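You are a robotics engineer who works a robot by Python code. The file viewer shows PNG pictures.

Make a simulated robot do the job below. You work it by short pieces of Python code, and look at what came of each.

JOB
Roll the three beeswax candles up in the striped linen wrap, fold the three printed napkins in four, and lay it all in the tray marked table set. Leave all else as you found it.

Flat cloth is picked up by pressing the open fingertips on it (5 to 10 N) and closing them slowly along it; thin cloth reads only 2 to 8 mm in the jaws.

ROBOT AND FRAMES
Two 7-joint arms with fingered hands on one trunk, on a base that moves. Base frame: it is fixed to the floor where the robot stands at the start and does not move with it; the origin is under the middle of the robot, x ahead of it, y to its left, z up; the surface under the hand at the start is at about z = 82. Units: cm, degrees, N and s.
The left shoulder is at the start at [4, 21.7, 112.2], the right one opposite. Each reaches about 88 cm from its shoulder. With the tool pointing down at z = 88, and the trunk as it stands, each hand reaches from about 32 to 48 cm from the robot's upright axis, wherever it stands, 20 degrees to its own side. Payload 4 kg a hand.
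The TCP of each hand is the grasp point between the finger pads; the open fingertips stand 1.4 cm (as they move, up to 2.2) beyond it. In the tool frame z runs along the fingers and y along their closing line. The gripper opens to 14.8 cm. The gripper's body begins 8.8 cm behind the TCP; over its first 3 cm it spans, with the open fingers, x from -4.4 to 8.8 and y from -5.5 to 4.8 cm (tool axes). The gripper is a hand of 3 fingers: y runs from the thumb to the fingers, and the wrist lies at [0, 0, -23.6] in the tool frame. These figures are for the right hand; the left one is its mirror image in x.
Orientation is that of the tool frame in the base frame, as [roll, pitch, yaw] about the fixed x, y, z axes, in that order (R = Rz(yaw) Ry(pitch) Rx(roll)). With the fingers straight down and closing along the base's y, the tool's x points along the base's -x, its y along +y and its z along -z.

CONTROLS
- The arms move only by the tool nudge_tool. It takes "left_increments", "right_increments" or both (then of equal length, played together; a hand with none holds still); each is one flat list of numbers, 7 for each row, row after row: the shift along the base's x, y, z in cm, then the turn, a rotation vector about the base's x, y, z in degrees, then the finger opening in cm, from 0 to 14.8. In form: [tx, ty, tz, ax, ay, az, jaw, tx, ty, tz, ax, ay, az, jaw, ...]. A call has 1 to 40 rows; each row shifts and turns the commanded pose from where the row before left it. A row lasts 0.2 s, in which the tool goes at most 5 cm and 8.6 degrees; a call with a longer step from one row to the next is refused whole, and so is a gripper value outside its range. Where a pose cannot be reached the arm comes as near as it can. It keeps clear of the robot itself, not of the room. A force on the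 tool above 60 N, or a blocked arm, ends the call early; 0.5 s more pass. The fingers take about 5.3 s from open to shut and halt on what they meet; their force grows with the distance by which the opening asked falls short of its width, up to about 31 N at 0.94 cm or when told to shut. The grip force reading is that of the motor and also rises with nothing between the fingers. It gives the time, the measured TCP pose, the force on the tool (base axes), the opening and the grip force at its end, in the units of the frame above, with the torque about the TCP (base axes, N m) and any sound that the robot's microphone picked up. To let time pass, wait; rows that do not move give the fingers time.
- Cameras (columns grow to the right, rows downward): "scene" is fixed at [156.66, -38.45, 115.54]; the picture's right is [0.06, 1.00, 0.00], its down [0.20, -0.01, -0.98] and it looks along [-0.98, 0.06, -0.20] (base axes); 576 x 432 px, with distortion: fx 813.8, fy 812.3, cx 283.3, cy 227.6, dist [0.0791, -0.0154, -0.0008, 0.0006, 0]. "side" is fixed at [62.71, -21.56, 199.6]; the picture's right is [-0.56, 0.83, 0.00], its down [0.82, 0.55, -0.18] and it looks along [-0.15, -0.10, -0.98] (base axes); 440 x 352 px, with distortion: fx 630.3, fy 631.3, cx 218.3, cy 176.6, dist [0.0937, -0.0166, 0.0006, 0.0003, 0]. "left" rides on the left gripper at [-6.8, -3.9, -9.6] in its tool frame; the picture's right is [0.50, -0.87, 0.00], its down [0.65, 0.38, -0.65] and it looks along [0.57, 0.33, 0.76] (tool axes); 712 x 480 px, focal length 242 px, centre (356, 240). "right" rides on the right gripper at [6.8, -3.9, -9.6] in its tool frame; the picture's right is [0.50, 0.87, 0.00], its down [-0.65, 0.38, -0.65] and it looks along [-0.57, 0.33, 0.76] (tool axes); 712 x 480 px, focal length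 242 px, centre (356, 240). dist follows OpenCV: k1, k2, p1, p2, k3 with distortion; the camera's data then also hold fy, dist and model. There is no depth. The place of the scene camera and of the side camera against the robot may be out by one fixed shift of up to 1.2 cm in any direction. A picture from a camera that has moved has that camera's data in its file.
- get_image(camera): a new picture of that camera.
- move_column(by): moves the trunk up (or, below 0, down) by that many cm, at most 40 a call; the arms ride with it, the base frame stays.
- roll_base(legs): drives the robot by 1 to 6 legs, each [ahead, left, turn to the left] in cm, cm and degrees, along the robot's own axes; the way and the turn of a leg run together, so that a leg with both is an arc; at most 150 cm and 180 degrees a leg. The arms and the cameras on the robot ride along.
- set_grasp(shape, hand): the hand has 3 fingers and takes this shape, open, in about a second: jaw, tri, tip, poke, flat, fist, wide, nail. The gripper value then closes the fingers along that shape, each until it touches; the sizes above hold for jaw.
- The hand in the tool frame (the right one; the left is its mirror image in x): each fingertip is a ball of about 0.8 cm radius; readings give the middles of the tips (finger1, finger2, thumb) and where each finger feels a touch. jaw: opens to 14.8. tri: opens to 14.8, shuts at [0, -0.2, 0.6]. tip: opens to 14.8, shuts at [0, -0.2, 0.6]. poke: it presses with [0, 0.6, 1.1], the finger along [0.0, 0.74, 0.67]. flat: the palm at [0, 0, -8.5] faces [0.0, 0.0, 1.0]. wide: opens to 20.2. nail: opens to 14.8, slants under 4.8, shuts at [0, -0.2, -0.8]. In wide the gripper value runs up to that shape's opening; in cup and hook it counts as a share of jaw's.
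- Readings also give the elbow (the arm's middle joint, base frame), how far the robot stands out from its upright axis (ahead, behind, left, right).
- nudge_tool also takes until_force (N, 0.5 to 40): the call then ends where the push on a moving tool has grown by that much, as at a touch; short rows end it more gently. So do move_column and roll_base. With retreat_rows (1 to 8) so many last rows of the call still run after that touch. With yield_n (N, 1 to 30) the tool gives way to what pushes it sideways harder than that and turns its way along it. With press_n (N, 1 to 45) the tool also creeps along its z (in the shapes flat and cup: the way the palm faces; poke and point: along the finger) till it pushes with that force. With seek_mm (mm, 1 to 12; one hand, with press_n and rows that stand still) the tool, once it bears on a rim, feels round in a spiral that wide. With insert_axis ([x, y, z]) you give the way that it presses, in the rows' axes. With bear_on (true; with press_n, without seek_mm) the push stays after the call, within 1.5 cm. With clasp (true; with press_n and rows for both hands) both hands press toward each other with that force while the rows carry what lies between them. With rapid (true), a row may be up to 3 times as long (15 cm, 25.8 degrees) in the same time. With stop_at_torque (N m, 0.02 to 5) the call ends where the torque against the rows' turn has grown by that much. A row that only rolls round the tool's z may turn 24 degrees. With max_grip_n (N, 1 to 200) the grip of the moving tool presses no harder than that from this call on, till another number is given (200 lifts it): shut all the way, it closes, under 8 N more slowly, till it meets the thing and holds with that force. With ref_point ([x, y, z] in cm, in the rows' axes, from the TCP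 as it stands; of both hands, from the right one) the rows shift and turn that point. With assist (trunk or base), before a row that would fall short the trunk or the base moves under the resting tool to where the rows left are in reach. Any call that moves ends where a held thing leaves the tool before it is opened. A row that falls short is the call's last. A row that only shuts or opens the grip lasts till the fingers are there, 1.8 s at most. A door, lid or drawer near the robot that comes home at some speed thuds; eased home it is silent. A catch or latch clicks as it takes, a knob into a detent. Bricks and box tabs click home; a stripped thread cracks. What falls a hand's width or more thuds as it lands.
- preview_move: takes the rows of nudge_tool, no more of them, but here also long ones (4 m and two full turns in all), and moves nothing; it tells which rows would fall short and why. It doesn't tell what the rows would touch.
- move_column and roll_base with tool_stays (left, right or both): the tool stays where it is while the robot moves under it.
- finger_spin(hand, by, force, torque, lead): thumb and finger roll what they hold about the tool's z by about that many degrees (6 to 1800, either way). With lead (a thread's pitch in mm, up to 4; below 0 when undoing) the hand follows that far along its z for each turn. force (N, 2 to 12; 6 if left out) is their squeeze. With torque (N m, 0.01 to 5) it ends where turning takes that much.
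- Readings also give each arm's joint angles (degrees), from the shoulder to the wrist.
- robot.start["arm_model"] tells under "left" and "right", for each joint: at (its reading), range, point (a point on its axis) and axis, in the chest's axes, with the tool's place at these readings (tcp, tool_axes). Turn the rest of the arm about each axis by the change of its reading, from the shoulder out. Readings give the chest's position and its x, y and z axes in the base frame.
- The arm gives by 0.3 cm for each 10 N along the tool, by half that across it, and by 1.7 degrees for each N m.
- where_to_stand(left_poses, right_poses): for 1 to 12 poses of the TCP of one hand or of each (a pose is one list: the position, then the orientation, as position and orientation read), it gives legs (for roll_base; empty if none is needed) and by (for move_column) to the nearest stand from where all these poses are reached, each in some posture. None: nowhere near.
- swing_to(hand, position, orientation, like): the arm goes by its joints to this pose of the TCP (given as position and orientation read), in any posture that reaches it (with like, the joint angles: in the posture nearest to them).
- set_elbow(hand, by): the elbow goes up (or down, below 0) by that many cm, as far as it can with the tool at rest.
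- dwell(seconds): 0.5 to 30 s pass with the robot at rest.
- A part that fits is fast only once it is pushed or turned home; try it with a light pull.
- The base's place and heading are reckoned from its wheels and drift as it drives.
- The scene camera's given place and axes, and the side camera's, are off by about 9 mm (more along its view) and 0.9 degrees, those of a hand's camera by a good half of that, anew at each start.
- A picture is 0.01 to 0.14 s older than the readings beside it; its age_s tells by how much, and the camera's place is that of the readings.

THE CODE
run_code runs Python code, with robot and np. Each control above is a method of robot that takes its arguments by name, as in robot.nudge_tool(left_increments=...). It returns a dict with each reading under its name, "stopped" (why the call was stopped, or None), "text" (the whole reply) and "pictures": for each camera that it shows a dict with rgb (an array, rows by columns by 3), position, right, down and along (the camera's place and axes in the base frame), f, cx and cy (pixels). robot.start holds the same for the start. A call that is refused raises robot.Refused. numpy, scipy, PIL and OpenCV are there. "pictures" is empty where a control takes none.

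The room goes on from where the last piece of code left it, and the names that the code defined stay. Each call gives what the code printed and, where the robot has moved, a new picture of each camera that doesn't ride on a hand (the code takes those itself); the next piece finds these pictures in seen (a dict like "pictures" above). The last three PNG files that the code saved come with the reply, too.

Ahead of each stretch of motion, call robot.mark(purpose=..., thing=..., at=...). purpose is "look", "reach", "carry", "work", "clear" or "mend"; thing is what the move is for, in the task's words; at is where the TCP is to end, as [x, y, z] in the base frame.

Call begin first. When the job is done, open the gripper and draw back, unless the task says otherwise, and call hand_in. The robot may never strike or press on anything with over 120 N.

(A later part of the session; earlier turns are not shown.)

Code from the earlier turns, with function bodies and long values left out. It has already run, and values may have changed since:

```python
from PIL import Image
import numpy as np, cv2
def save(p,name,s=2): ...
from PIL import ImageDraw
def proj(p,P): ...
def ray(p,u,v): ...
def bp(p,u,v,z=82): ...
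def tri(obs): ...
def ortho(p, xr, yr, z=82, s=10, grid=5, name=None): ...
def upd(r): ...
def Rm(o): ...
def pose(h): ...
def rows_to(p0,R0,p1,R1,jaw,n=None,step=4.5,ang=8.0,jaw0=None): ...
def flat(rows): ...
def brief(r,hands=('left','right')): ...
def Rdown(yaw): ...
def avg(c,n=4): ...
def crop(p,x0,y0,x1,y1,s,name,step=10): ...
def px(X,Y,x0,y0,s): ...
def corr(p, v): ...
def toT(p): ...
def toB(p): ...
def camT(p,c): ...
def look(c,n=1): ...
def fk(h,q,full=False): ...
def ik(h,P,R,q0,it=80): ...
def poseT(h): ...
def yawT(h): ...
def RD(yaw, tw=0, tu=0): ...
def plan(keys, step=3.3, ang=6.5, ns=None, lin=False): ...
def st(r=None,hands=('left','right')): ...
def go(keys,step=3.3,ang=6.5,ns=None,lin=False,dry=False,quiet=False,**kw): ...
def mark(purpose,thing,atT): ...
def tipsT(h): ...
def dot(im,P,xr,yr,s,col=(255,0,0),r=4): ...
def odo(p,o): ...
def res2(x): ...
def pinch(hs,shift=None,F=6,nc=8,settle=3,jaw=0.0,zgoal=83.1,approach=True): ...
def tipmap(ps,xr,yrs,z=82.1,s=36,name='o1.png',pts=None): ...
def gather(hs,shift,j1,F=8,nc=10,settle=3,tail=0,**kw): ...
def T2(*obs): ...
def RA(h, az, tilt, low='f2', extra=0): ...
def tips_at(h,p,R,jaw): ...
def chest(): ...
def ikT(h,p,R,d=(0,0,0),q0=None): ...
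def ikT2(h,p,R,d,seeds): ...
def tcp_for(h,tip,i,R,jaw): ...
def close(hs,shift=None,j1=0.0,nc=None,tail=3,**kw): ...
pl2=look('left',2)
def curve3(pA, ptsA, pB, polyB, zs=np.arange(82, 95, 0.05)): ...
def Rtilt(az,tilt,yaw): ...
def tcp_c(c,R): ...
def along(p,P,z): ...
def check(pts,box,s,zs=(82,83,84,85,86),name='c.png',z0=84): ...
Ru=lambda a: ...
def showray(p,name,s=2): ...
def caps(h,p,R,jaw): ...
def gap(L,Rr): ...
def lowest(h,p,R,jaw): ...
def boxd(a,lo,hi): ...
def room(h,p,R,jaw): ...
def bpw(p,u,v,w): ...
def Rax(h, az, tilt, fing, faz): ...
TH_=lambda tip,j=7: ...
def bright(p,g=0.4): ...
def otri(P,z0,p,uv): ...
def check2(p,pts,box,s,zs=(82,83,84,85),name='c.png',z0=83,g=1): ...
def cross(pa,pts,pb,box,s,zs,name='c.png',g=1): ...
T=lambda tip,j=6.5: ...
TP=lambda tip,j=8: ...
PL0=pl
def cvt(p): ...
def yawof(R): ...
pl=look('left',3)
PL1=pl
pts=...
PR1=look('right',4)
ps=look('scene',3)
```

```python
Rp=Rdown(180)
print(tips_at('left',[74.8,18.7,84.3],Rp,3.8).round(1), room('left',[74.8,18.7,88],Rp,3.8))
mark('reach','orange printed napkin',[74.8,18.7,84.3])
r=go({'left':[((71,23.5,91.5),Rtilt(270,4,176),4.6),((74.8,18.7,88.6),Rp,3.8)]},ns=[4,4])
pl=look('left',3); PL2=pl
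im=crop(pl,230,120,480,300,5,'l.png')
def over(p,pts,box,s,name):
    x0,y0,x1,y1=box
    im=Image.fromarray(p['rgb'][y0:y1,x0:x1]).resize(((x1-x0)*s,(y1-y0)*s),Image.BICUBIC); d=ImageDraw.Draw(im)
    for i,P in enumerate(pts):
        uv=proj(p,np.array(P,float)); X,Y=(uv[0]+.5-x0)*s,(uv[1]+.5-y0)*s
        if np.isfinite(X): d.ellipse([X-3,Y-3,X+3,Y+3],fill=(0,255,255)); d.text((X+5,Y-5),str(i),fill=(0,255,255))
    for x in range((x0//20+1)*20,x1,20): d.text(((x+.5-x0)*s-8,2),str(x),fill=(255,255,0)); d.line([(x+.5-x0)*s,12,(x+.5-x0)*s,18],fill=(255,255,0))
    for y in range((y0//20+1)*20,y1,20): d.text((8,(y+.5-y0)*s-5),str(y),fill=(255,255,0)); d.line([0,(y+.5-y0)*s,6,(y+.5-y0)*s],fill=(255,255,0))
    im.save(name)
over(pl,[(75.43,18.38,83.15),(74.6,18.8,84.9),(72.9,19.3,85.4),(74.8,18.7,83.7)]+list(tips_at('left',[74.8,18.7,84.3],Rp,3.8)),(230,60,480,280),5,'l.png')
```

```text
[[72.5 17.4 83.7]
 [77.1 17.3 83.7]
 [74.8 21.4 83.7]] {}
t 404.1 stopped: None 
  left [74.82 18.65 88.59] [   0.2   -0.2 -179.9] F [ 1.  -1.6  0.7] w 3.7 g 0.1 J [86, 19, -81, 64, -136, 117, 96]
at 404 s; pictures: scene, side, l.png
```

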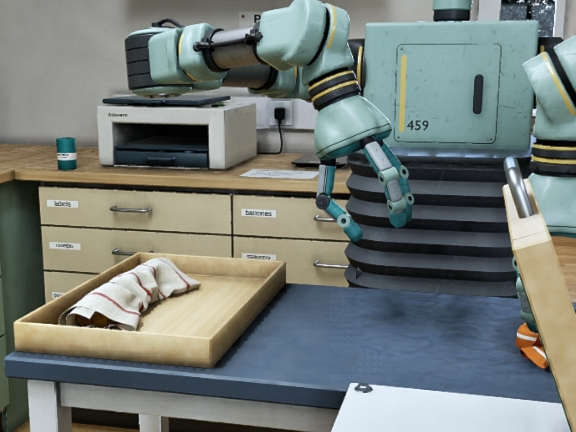

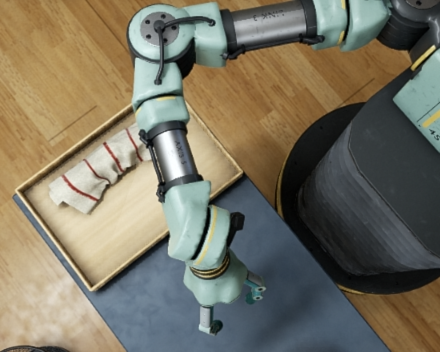

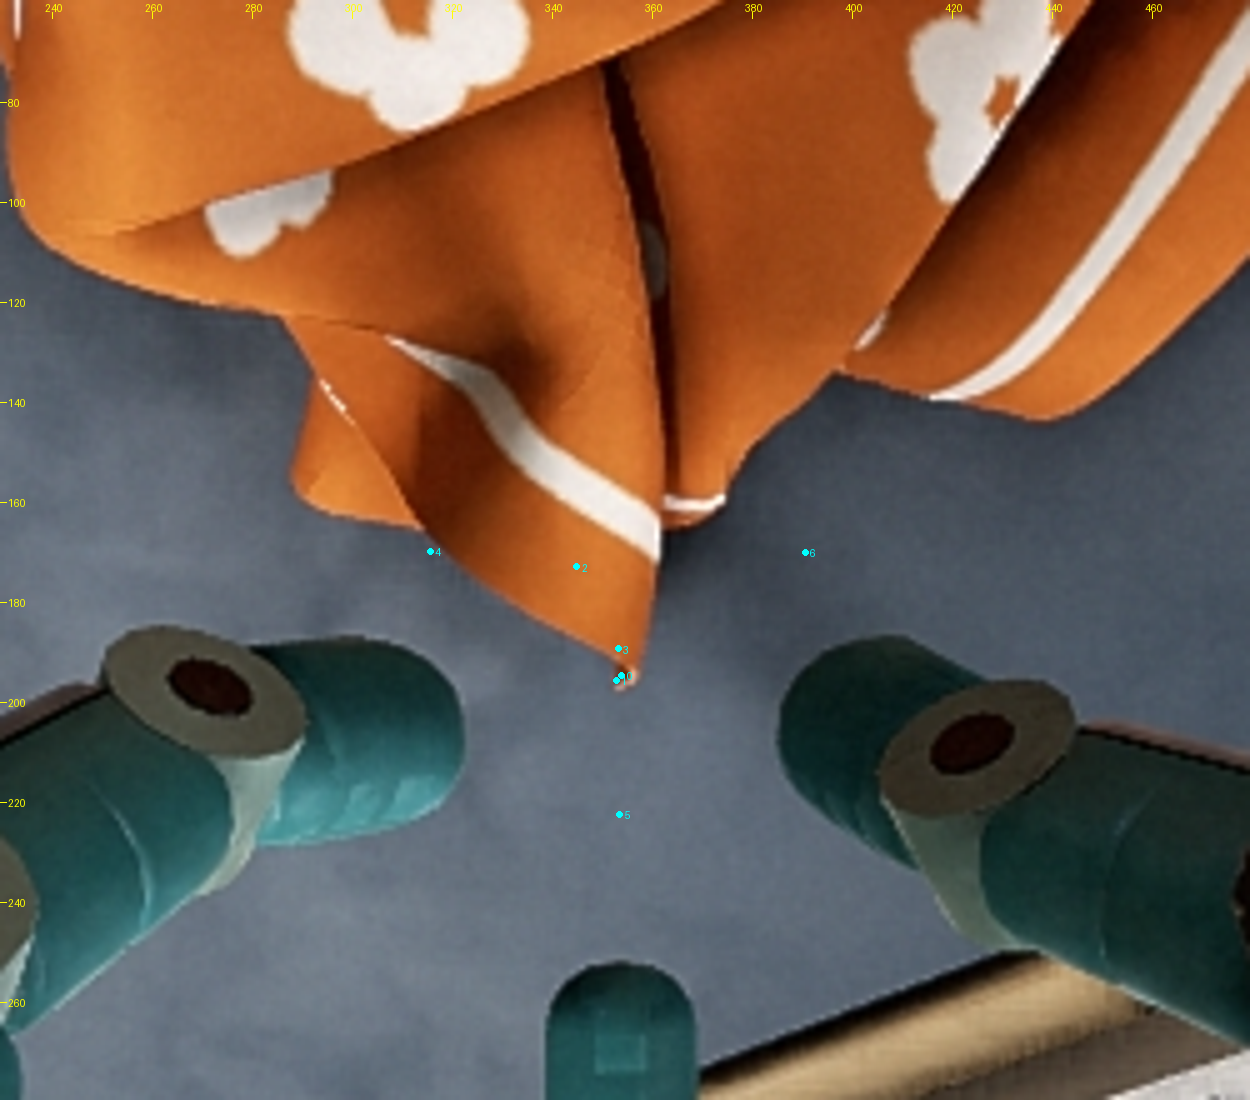

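```python
r=go({'left':[((74.5,18.8,84.25),Rp,3.8)]},ns=[4],quiet=True)
r=close(['left'],max_grip_n=15)
mark('work','orange printed napkin',[62,2,118])
r=go({'left':[((73.5,17.5,90),Rp,0)]},ns=[4])
pl=look('left',2); pr=look('right',2)
save(pl,'l.png',2); crop(pr,300,60,600,280,4,'r.png')
```

```text
t 408.6 stopped: None 
  left [74.48 18.89 84.26] [  -0.     0.2 -179.9] F [ 0.8 -1.3  0.7] w 1.26 g 14.9 J [81, 20, -81, 66, -137, 112, 98]
left [[-0.52, 0.36, 0.2], [0.45, 0.43, 0.19], [-0.06, -1.03, 0.32]] None [74.44 18.97 84.02]
t 409.9 stopped: None 
  left [73.51 17.51 90.01] [   0.1   -0.3 -179.9] F [ 0.8 -0.8  1.3] w 1.24 g 14.7 J [86, 20, -79, 68, -138, 120, 97]
at 410 s; pictures: scene, side, l.png, r.png
```

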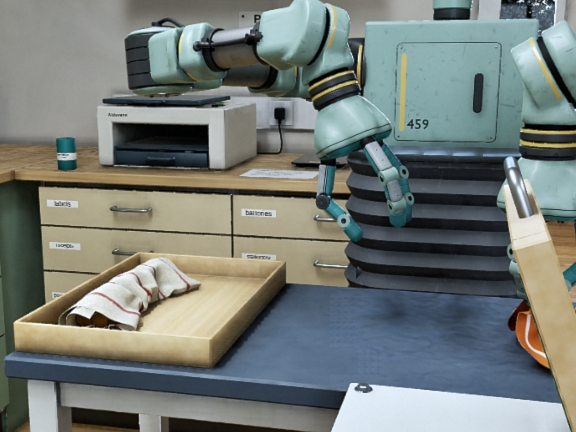

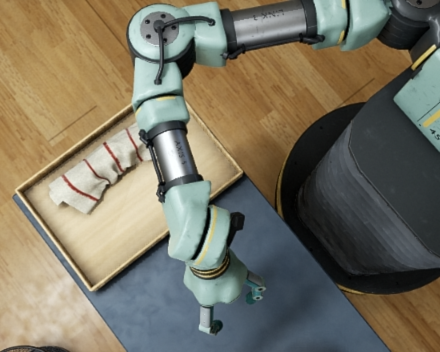

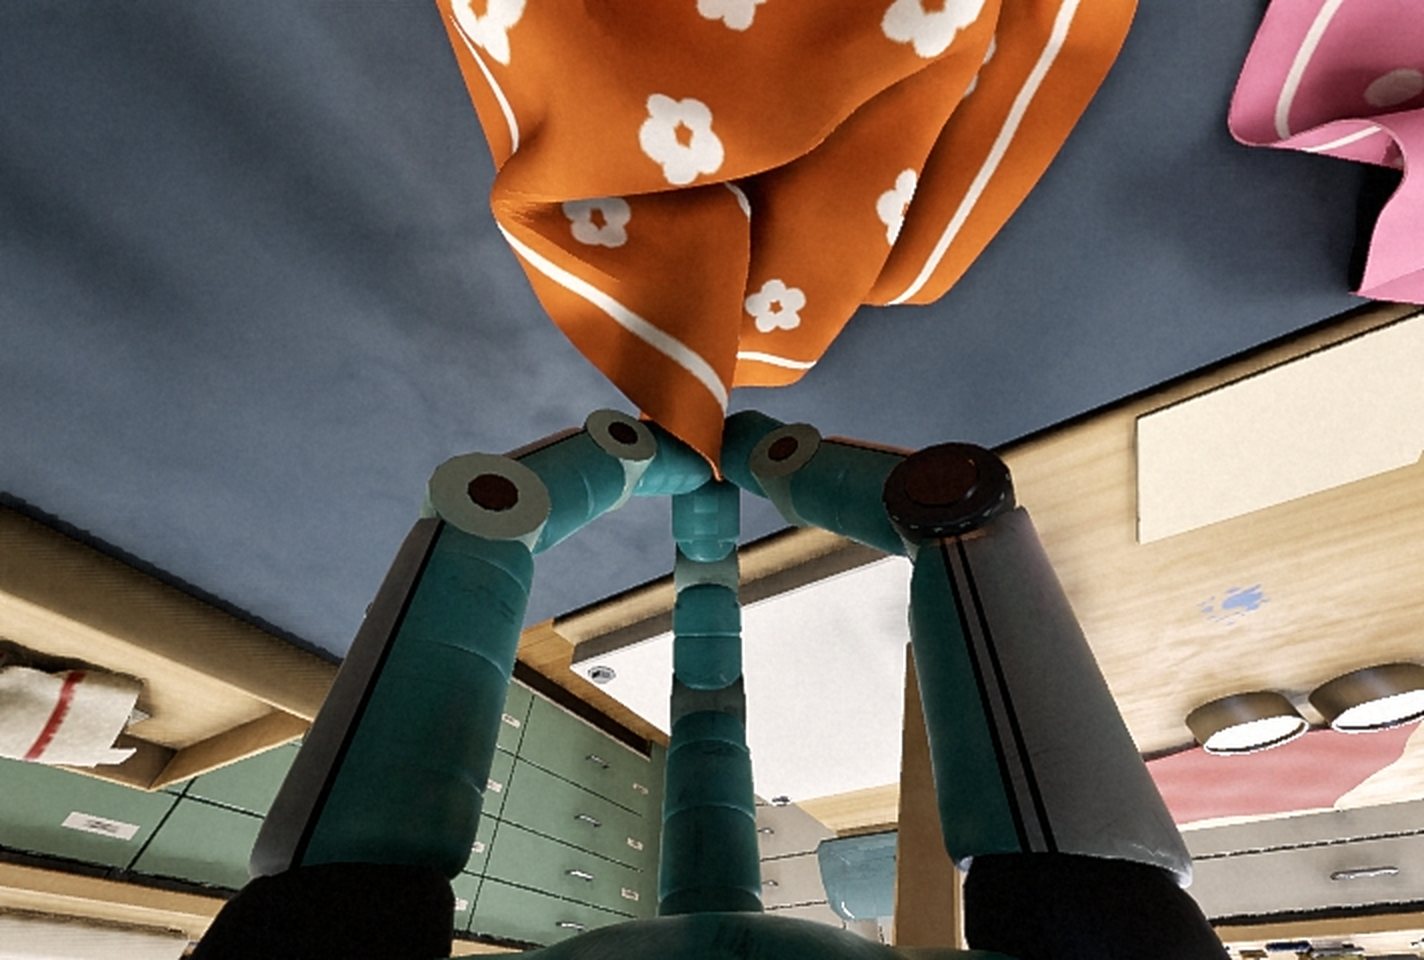

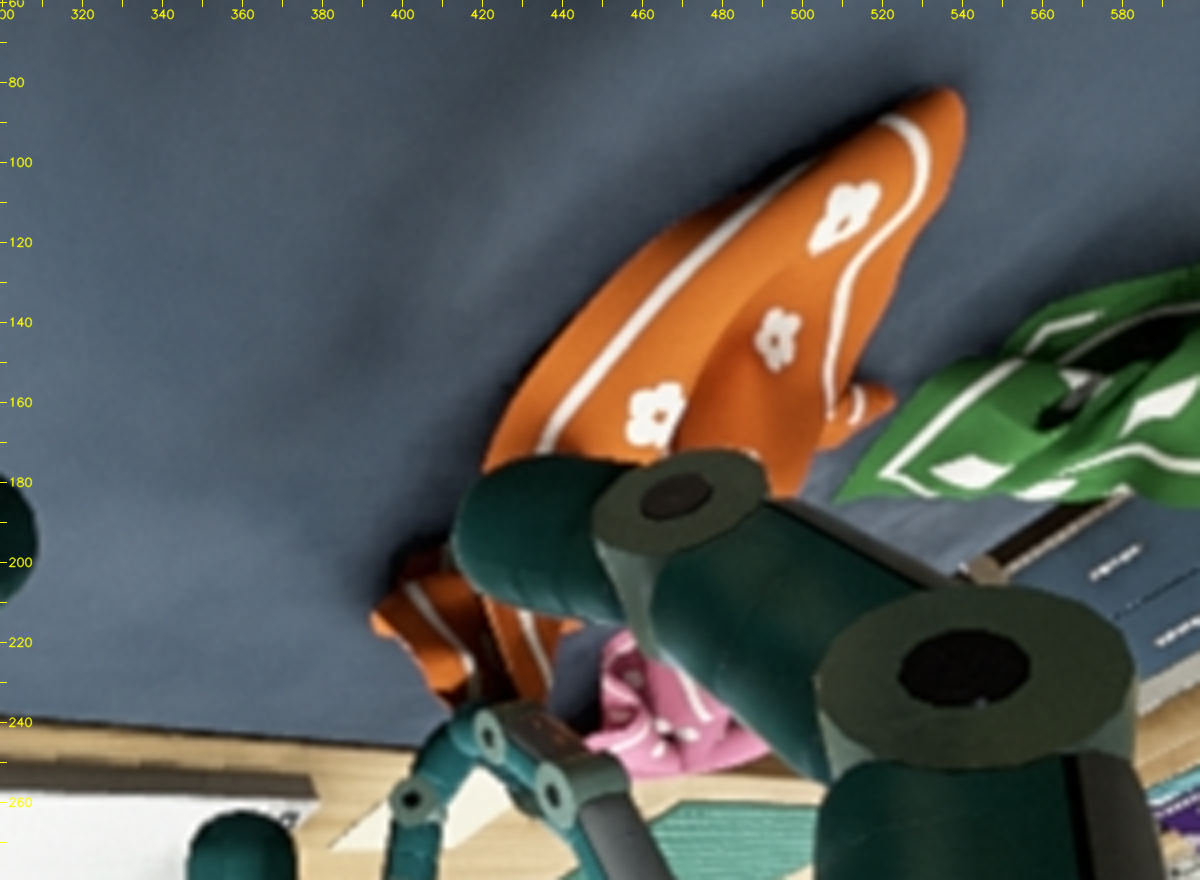

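```python
mark('work','orange printed napkin',[64,7,119])
K={'left':[((69,16,101),Rtilt(280,14,180),0),((65.5,12,113),Rtilt(280,32,180),0),((64,7,119),Rtilt(280,42,180),0)],
   'right':[((63,-4,96),Rtilt(77,35,0),6),((61,-8,96),Rtilt(80,47,0),6),((60,-9,96),Rtilt(80,55,0),6)]}
r=go(K,ns=[5,6,5])
r=upd(robot.dwell(seconds=0.8))
pl=look('left',2); pr=look('right',2); ps=look('scene',2); pt=look('side',2)
save(pl,'l.png',2); save(pr,'r.png',2); crop(ps,300,20,576,360,3,'a.png')
```

```text
t 414.5 stopped: None 
  left [ 64.01   6.87 119.01] [  41.5    6.8 -177.4] F [ 0.9 -1.1  0.2] w 1.24 g 14.9 J [92, 22, -42, 90, -121, 119, 123]
  right [59.94 -8.96 96.03] [54.9 -8.  -4.3] F [1.9 1.4 0.4] w 5.8 g 0.1 J [68, 61, -66, 114, -82, 60, 115]
at 420 s; pictures: scene, side, l.png, r.png, a.png
```

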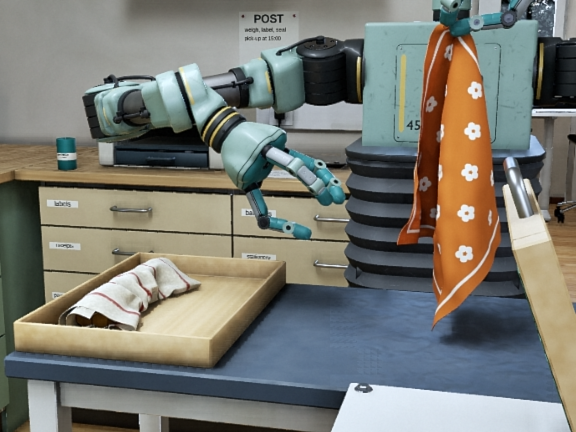

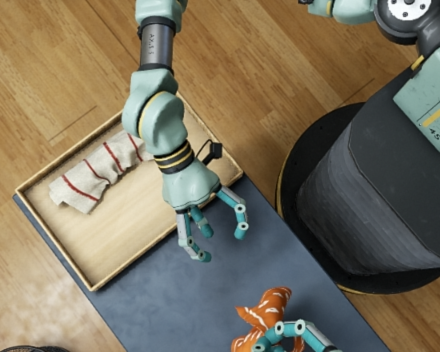

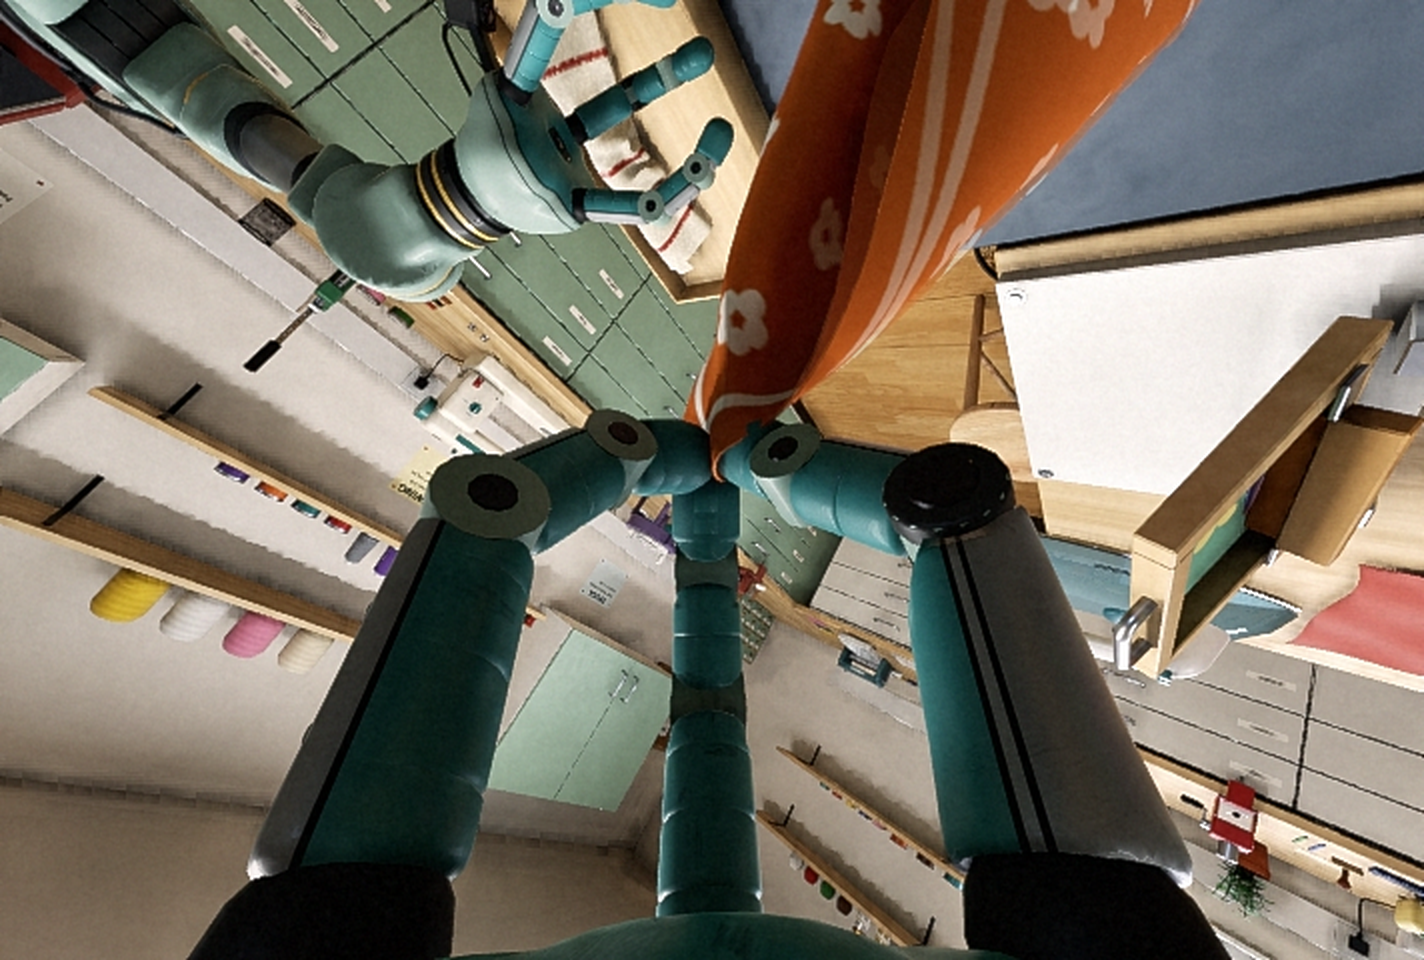

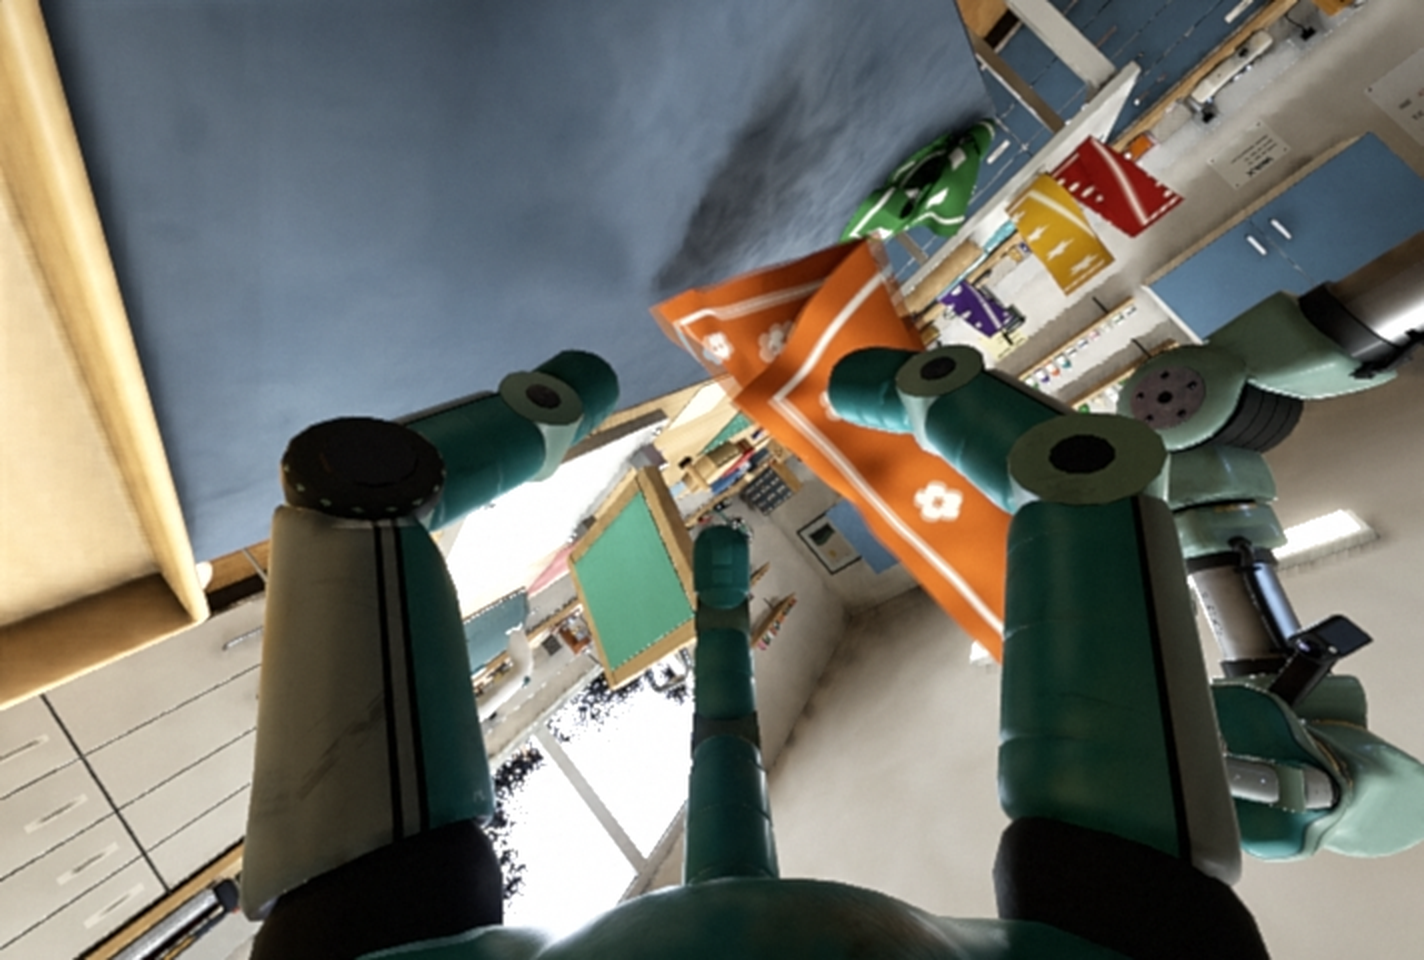

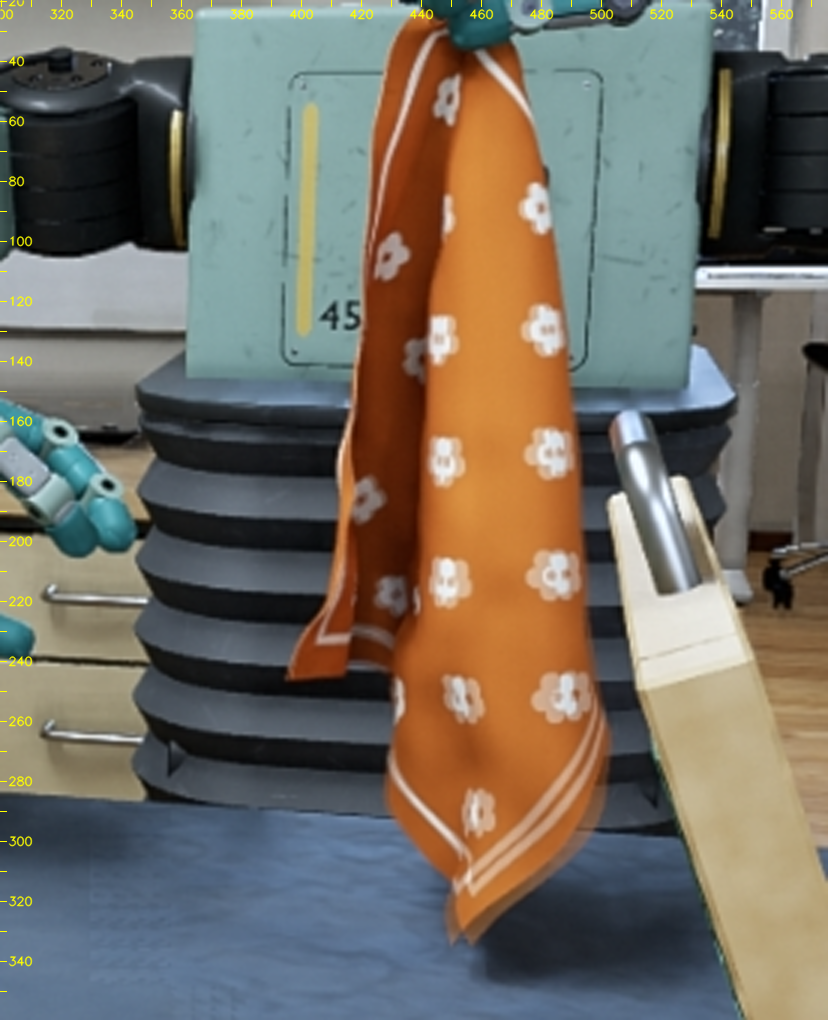

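```python
pr=look('right',1); ps=look('scene',1); pt=look('side',1)
crop(pr,310,100,480,260,7,'r.png'); crop(ps,380,190,510,345,7,'a.png'); crop(pt,215,275,315,352,10,'c.png')
```

```text
at 422 s; pictures: r.png, a.png, c.png
```

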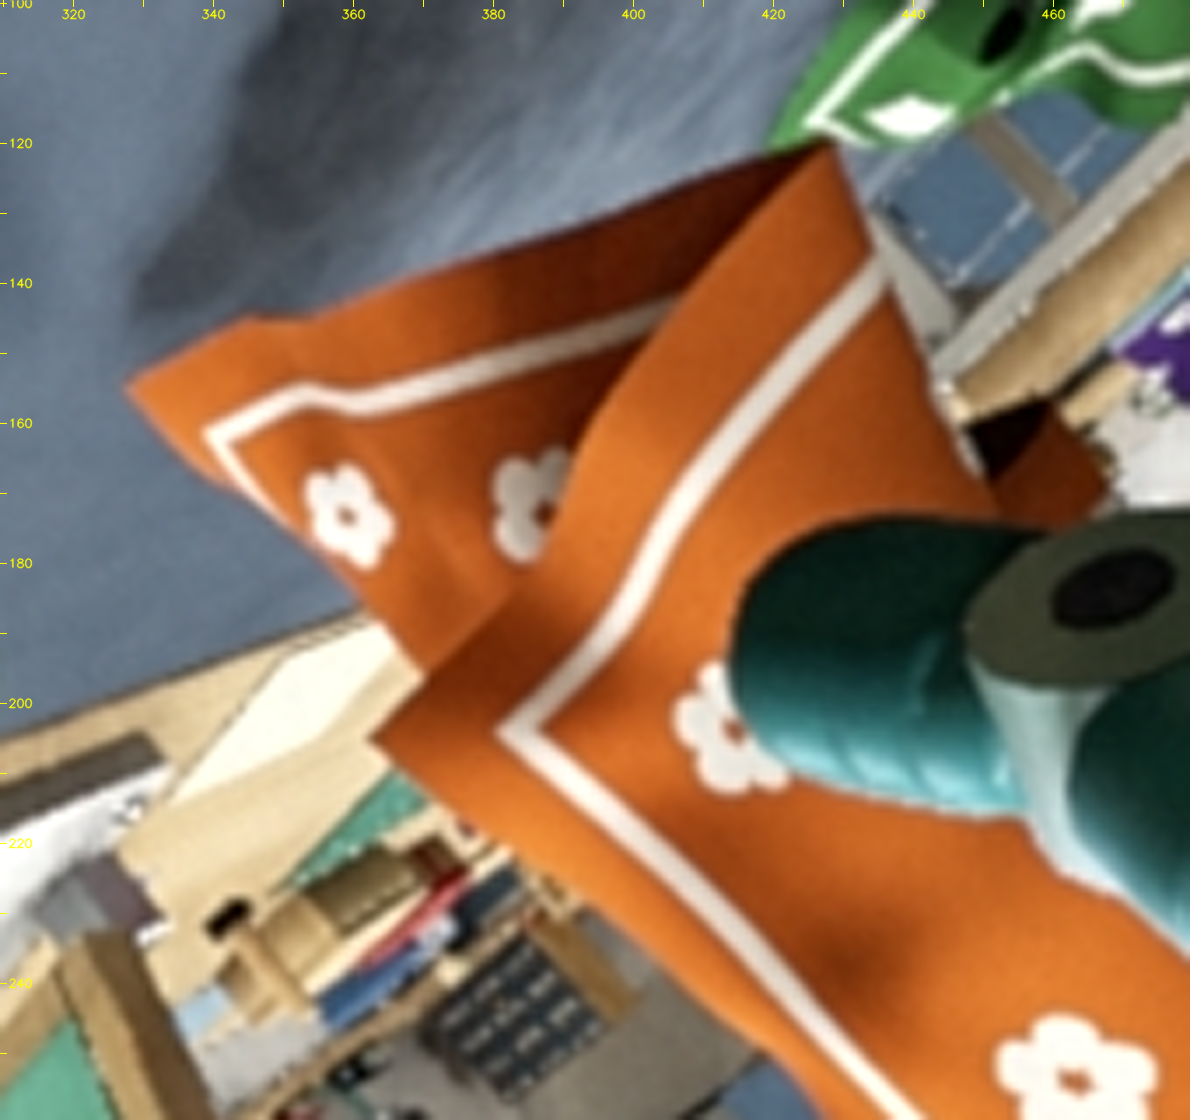

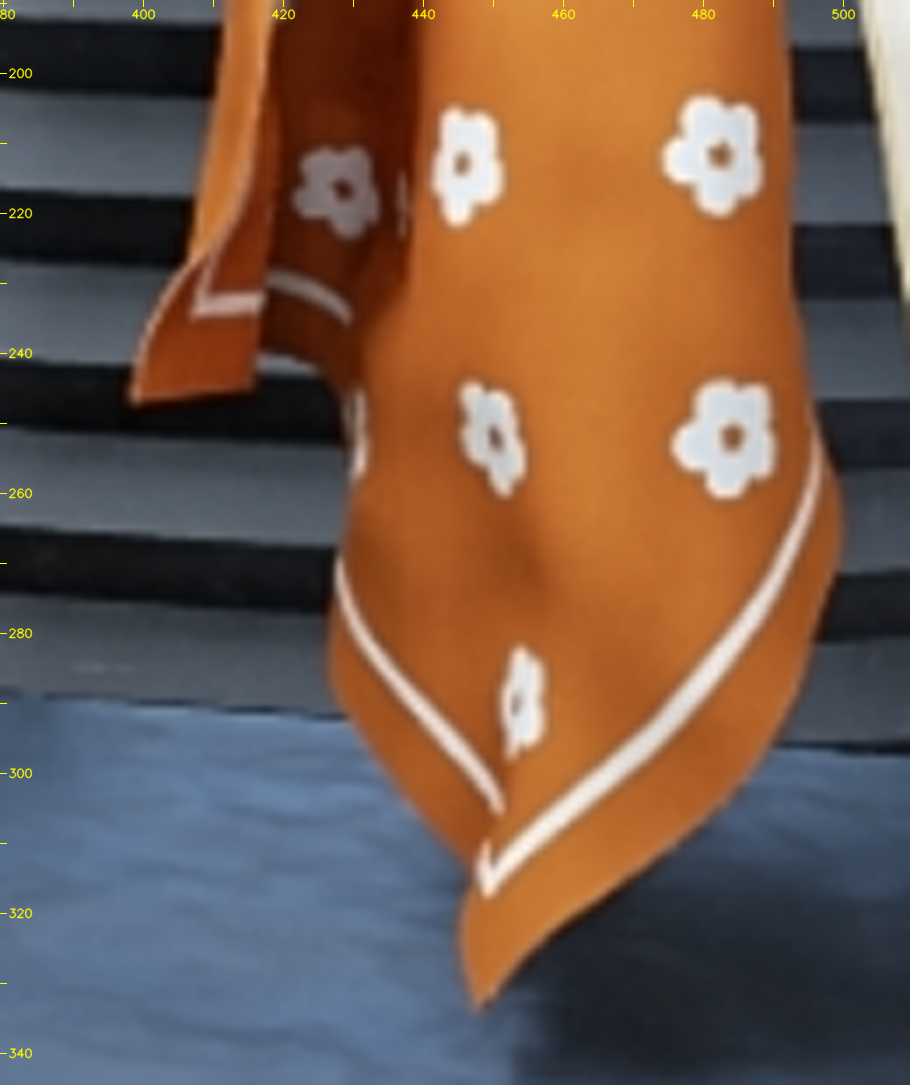

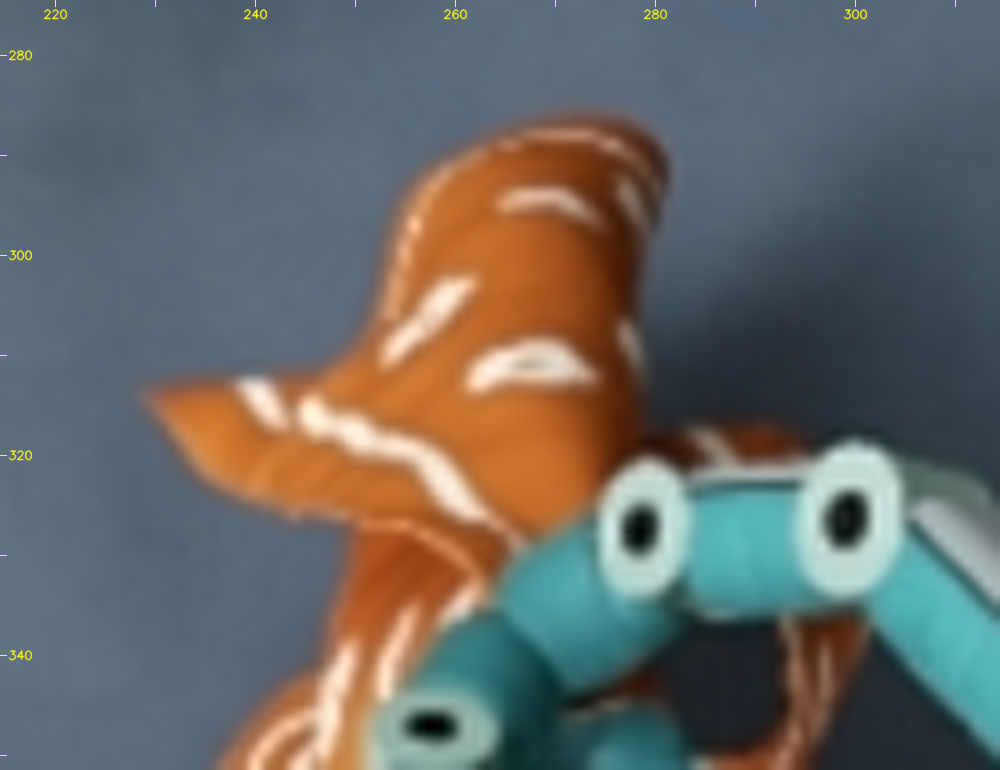

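```python
print('B',tri([(pr,362,205),(ps,398,247),(pt,228.5,313.5)]))
print('B wl',tri([(pr,380.5,204),(ps,407,234.5),(pt,238.5,312.7)]))
print('C',tri([(pr,327.5,155),(ps,448,334)]))
# hems
for n,(x,y) in {'up1':(378,218),'up2':(400,235),'lo1':(378,188),'lo2':(393,163),'lo3':(427,120)}.items():
    pts=[bp(pr,x,y,z) for z in np.arange(88,101,0.02)]
cross(pt,[(228.5,313.5),(235,321),(244,326),(255,327),(245,312),(252,305),(256,292)],pr,(320,110,480,260),7,(90,92,94,96,98,100),name='r.png')
```

```text
B (array([66.08,  1.94, 92.74]), [0.14, 0.08, 0.09])
B wl (array([64.76,  2.8 , 93.97]), [0.03, 0.01, 0.04])
C (array([69.12,  8.28, 83.37]), [0.02, 0.02])
0 [[66.2, 2.0, 90.0], [66.1, 1.6, 100.0]]
1 [[66.1, 3.6, 90.0], [66.1, 3.1, 100.0]]
2 [[65.4, 5.2, 90.0], [65.4, 4.6, 100.0]]
3 [[64.0, 6.5, 90.0], [64.2, 5.7, 100.0]]
4 [[63.8, 3.5, 90.0], [64.0, 3.0, 100.0]]
5 [[62.1, 3.4, 90.0], [62.5, 2.9, 100.0]]
6 [[60.2, 2.1, 90.0], [60.8, 1.8, 100.0]]
at 422 s; pictures: r.png
```

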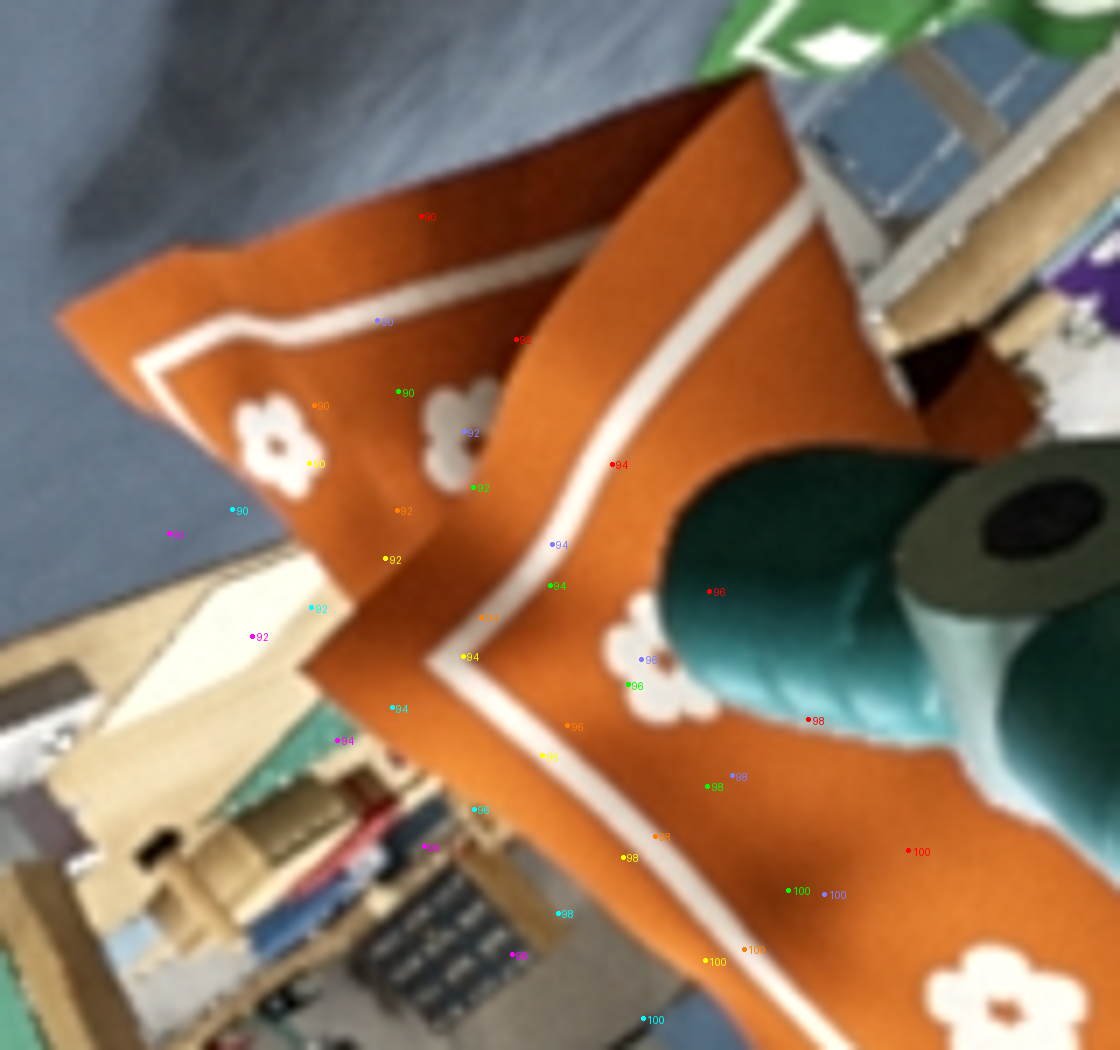

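```python
mark('reach','orange printed napkin',[58.5,2.5,93.7])
K={'left':[((62,7,119),Rtilt(262,42,162),0),((60.2,7,119),Rtilt(247,42,147),0),((60,7,119),Rtilt(245,42,145),0)],
   'right':[((60.5,-8,96),Rtilt(92,66,50),5.6),((60.4,-5,95.3),Rtilt(103,76,98),5.0),((60.3,-4.2,95.1),Rtilt(105,78,105),5.0)]}
r=go(K,ns=[9,8,3])
print(room('right',[60.3,-4.2,95.1],Rtilt(105,78,105),5))
```

```text
t 427.0 stopped: None 
  left [ 60.     7.14 119.  ] [ 41.5   6.4 147.4] F [ 1.5 -0.9  1.8] w 1.24 g 15.3 J [97, 20, -52, 75, -105, 130, 81]
  right [60.3  -4.11 95.11] [ -1.1 -78.2 106. ] F [2.  2.8 1.6] w 5.02 g 0.0 J [55, 43, -54, 87, -66, 87, -13]
{}
at 427 s; pictures: scene, side
```

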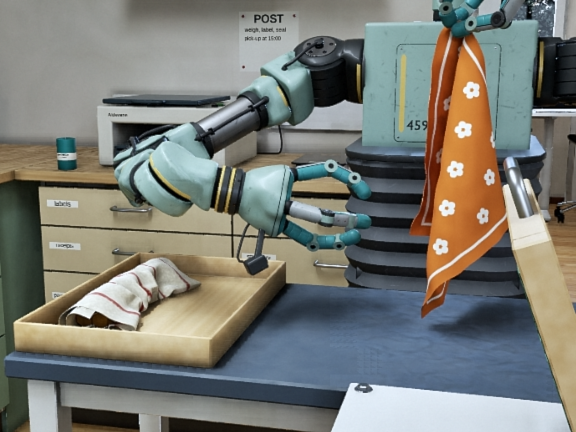

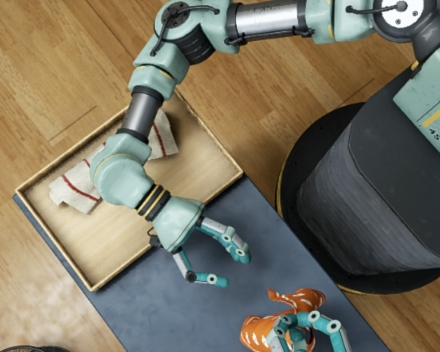

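```python
pr=look('right',1); ps=look('scene',1); pt=look('side',1)
save(pr,'r.png',2); crop(ps,350,170,510,345,6,'a.png'); crop(pt,215,245,335,352,9,'c.png')
```

```text
at 427 s; pictures: r.png, a.png, c.png
```

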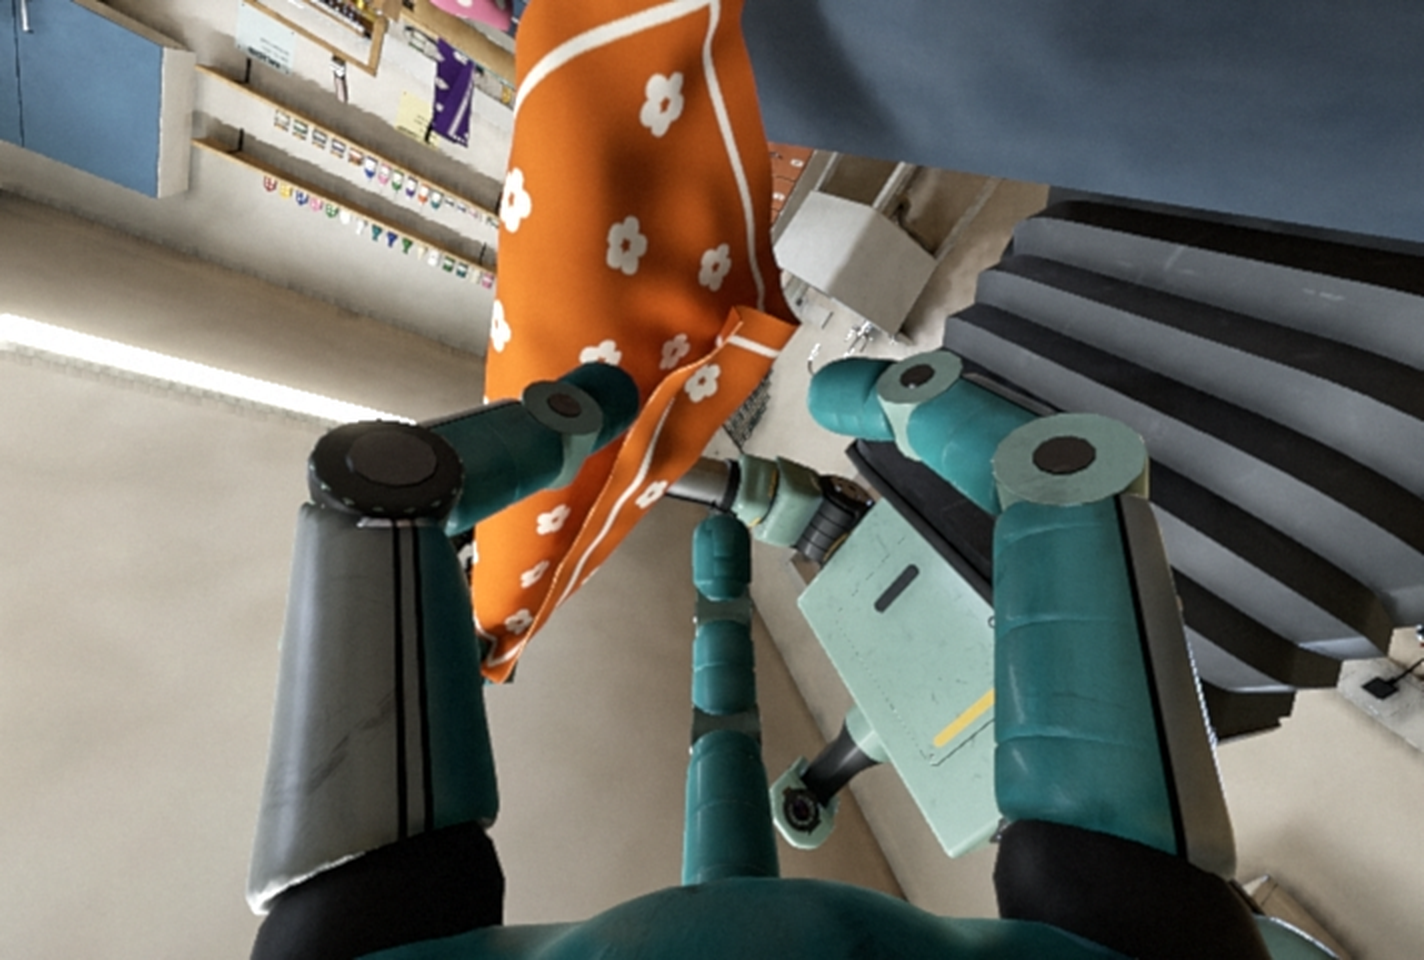

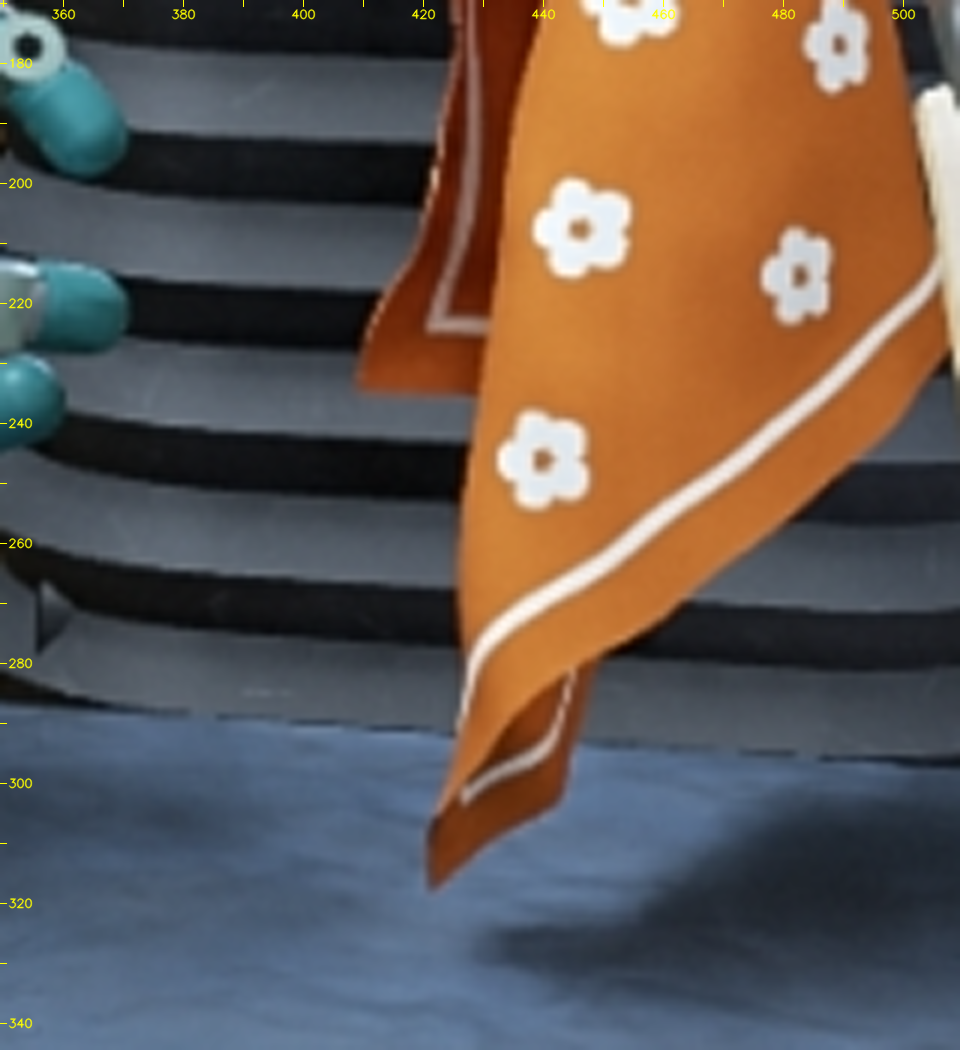

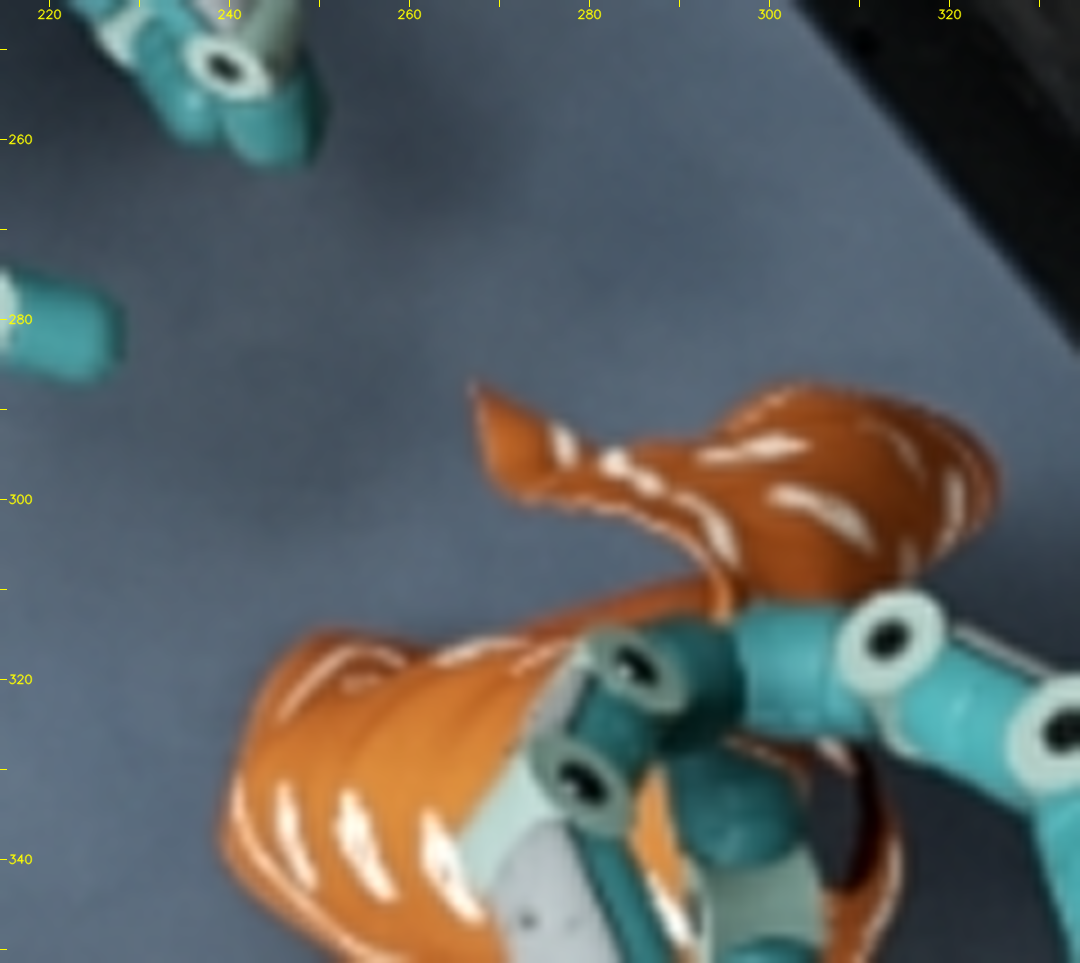

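```python
print('B',tri([(pr,368.5,153),(ps,408.5,234.5),(pt,267,286.5)]))
print('B wl',tri([(pr,364,169),(ps,420.5,224),(pt,276,292)]))
print('B',tri([(ps,408.5,234.5),(pt,267,286.5)]))
print('hem up',tri([(ps,419,213),(pt,273,299.5)]))
ortho(pt,(50,70),(-8,12),z=93.5,s=44,grid=1,name='o2.png')
```

```text
B (array([58.39,  2.52, 92.42]), [0.18, 0.16, 0.05])
B wl (array([57.61,  3.93, 93.73]), [0.25, 0.15, 0.25])
B (array([58.36,  2.49, 92.58]), [0.01, 0.01])
hem up (array([59.15,  4.15, 95.64]), [0.39, 0.39])
at 427 s; pictures: o2.png
```

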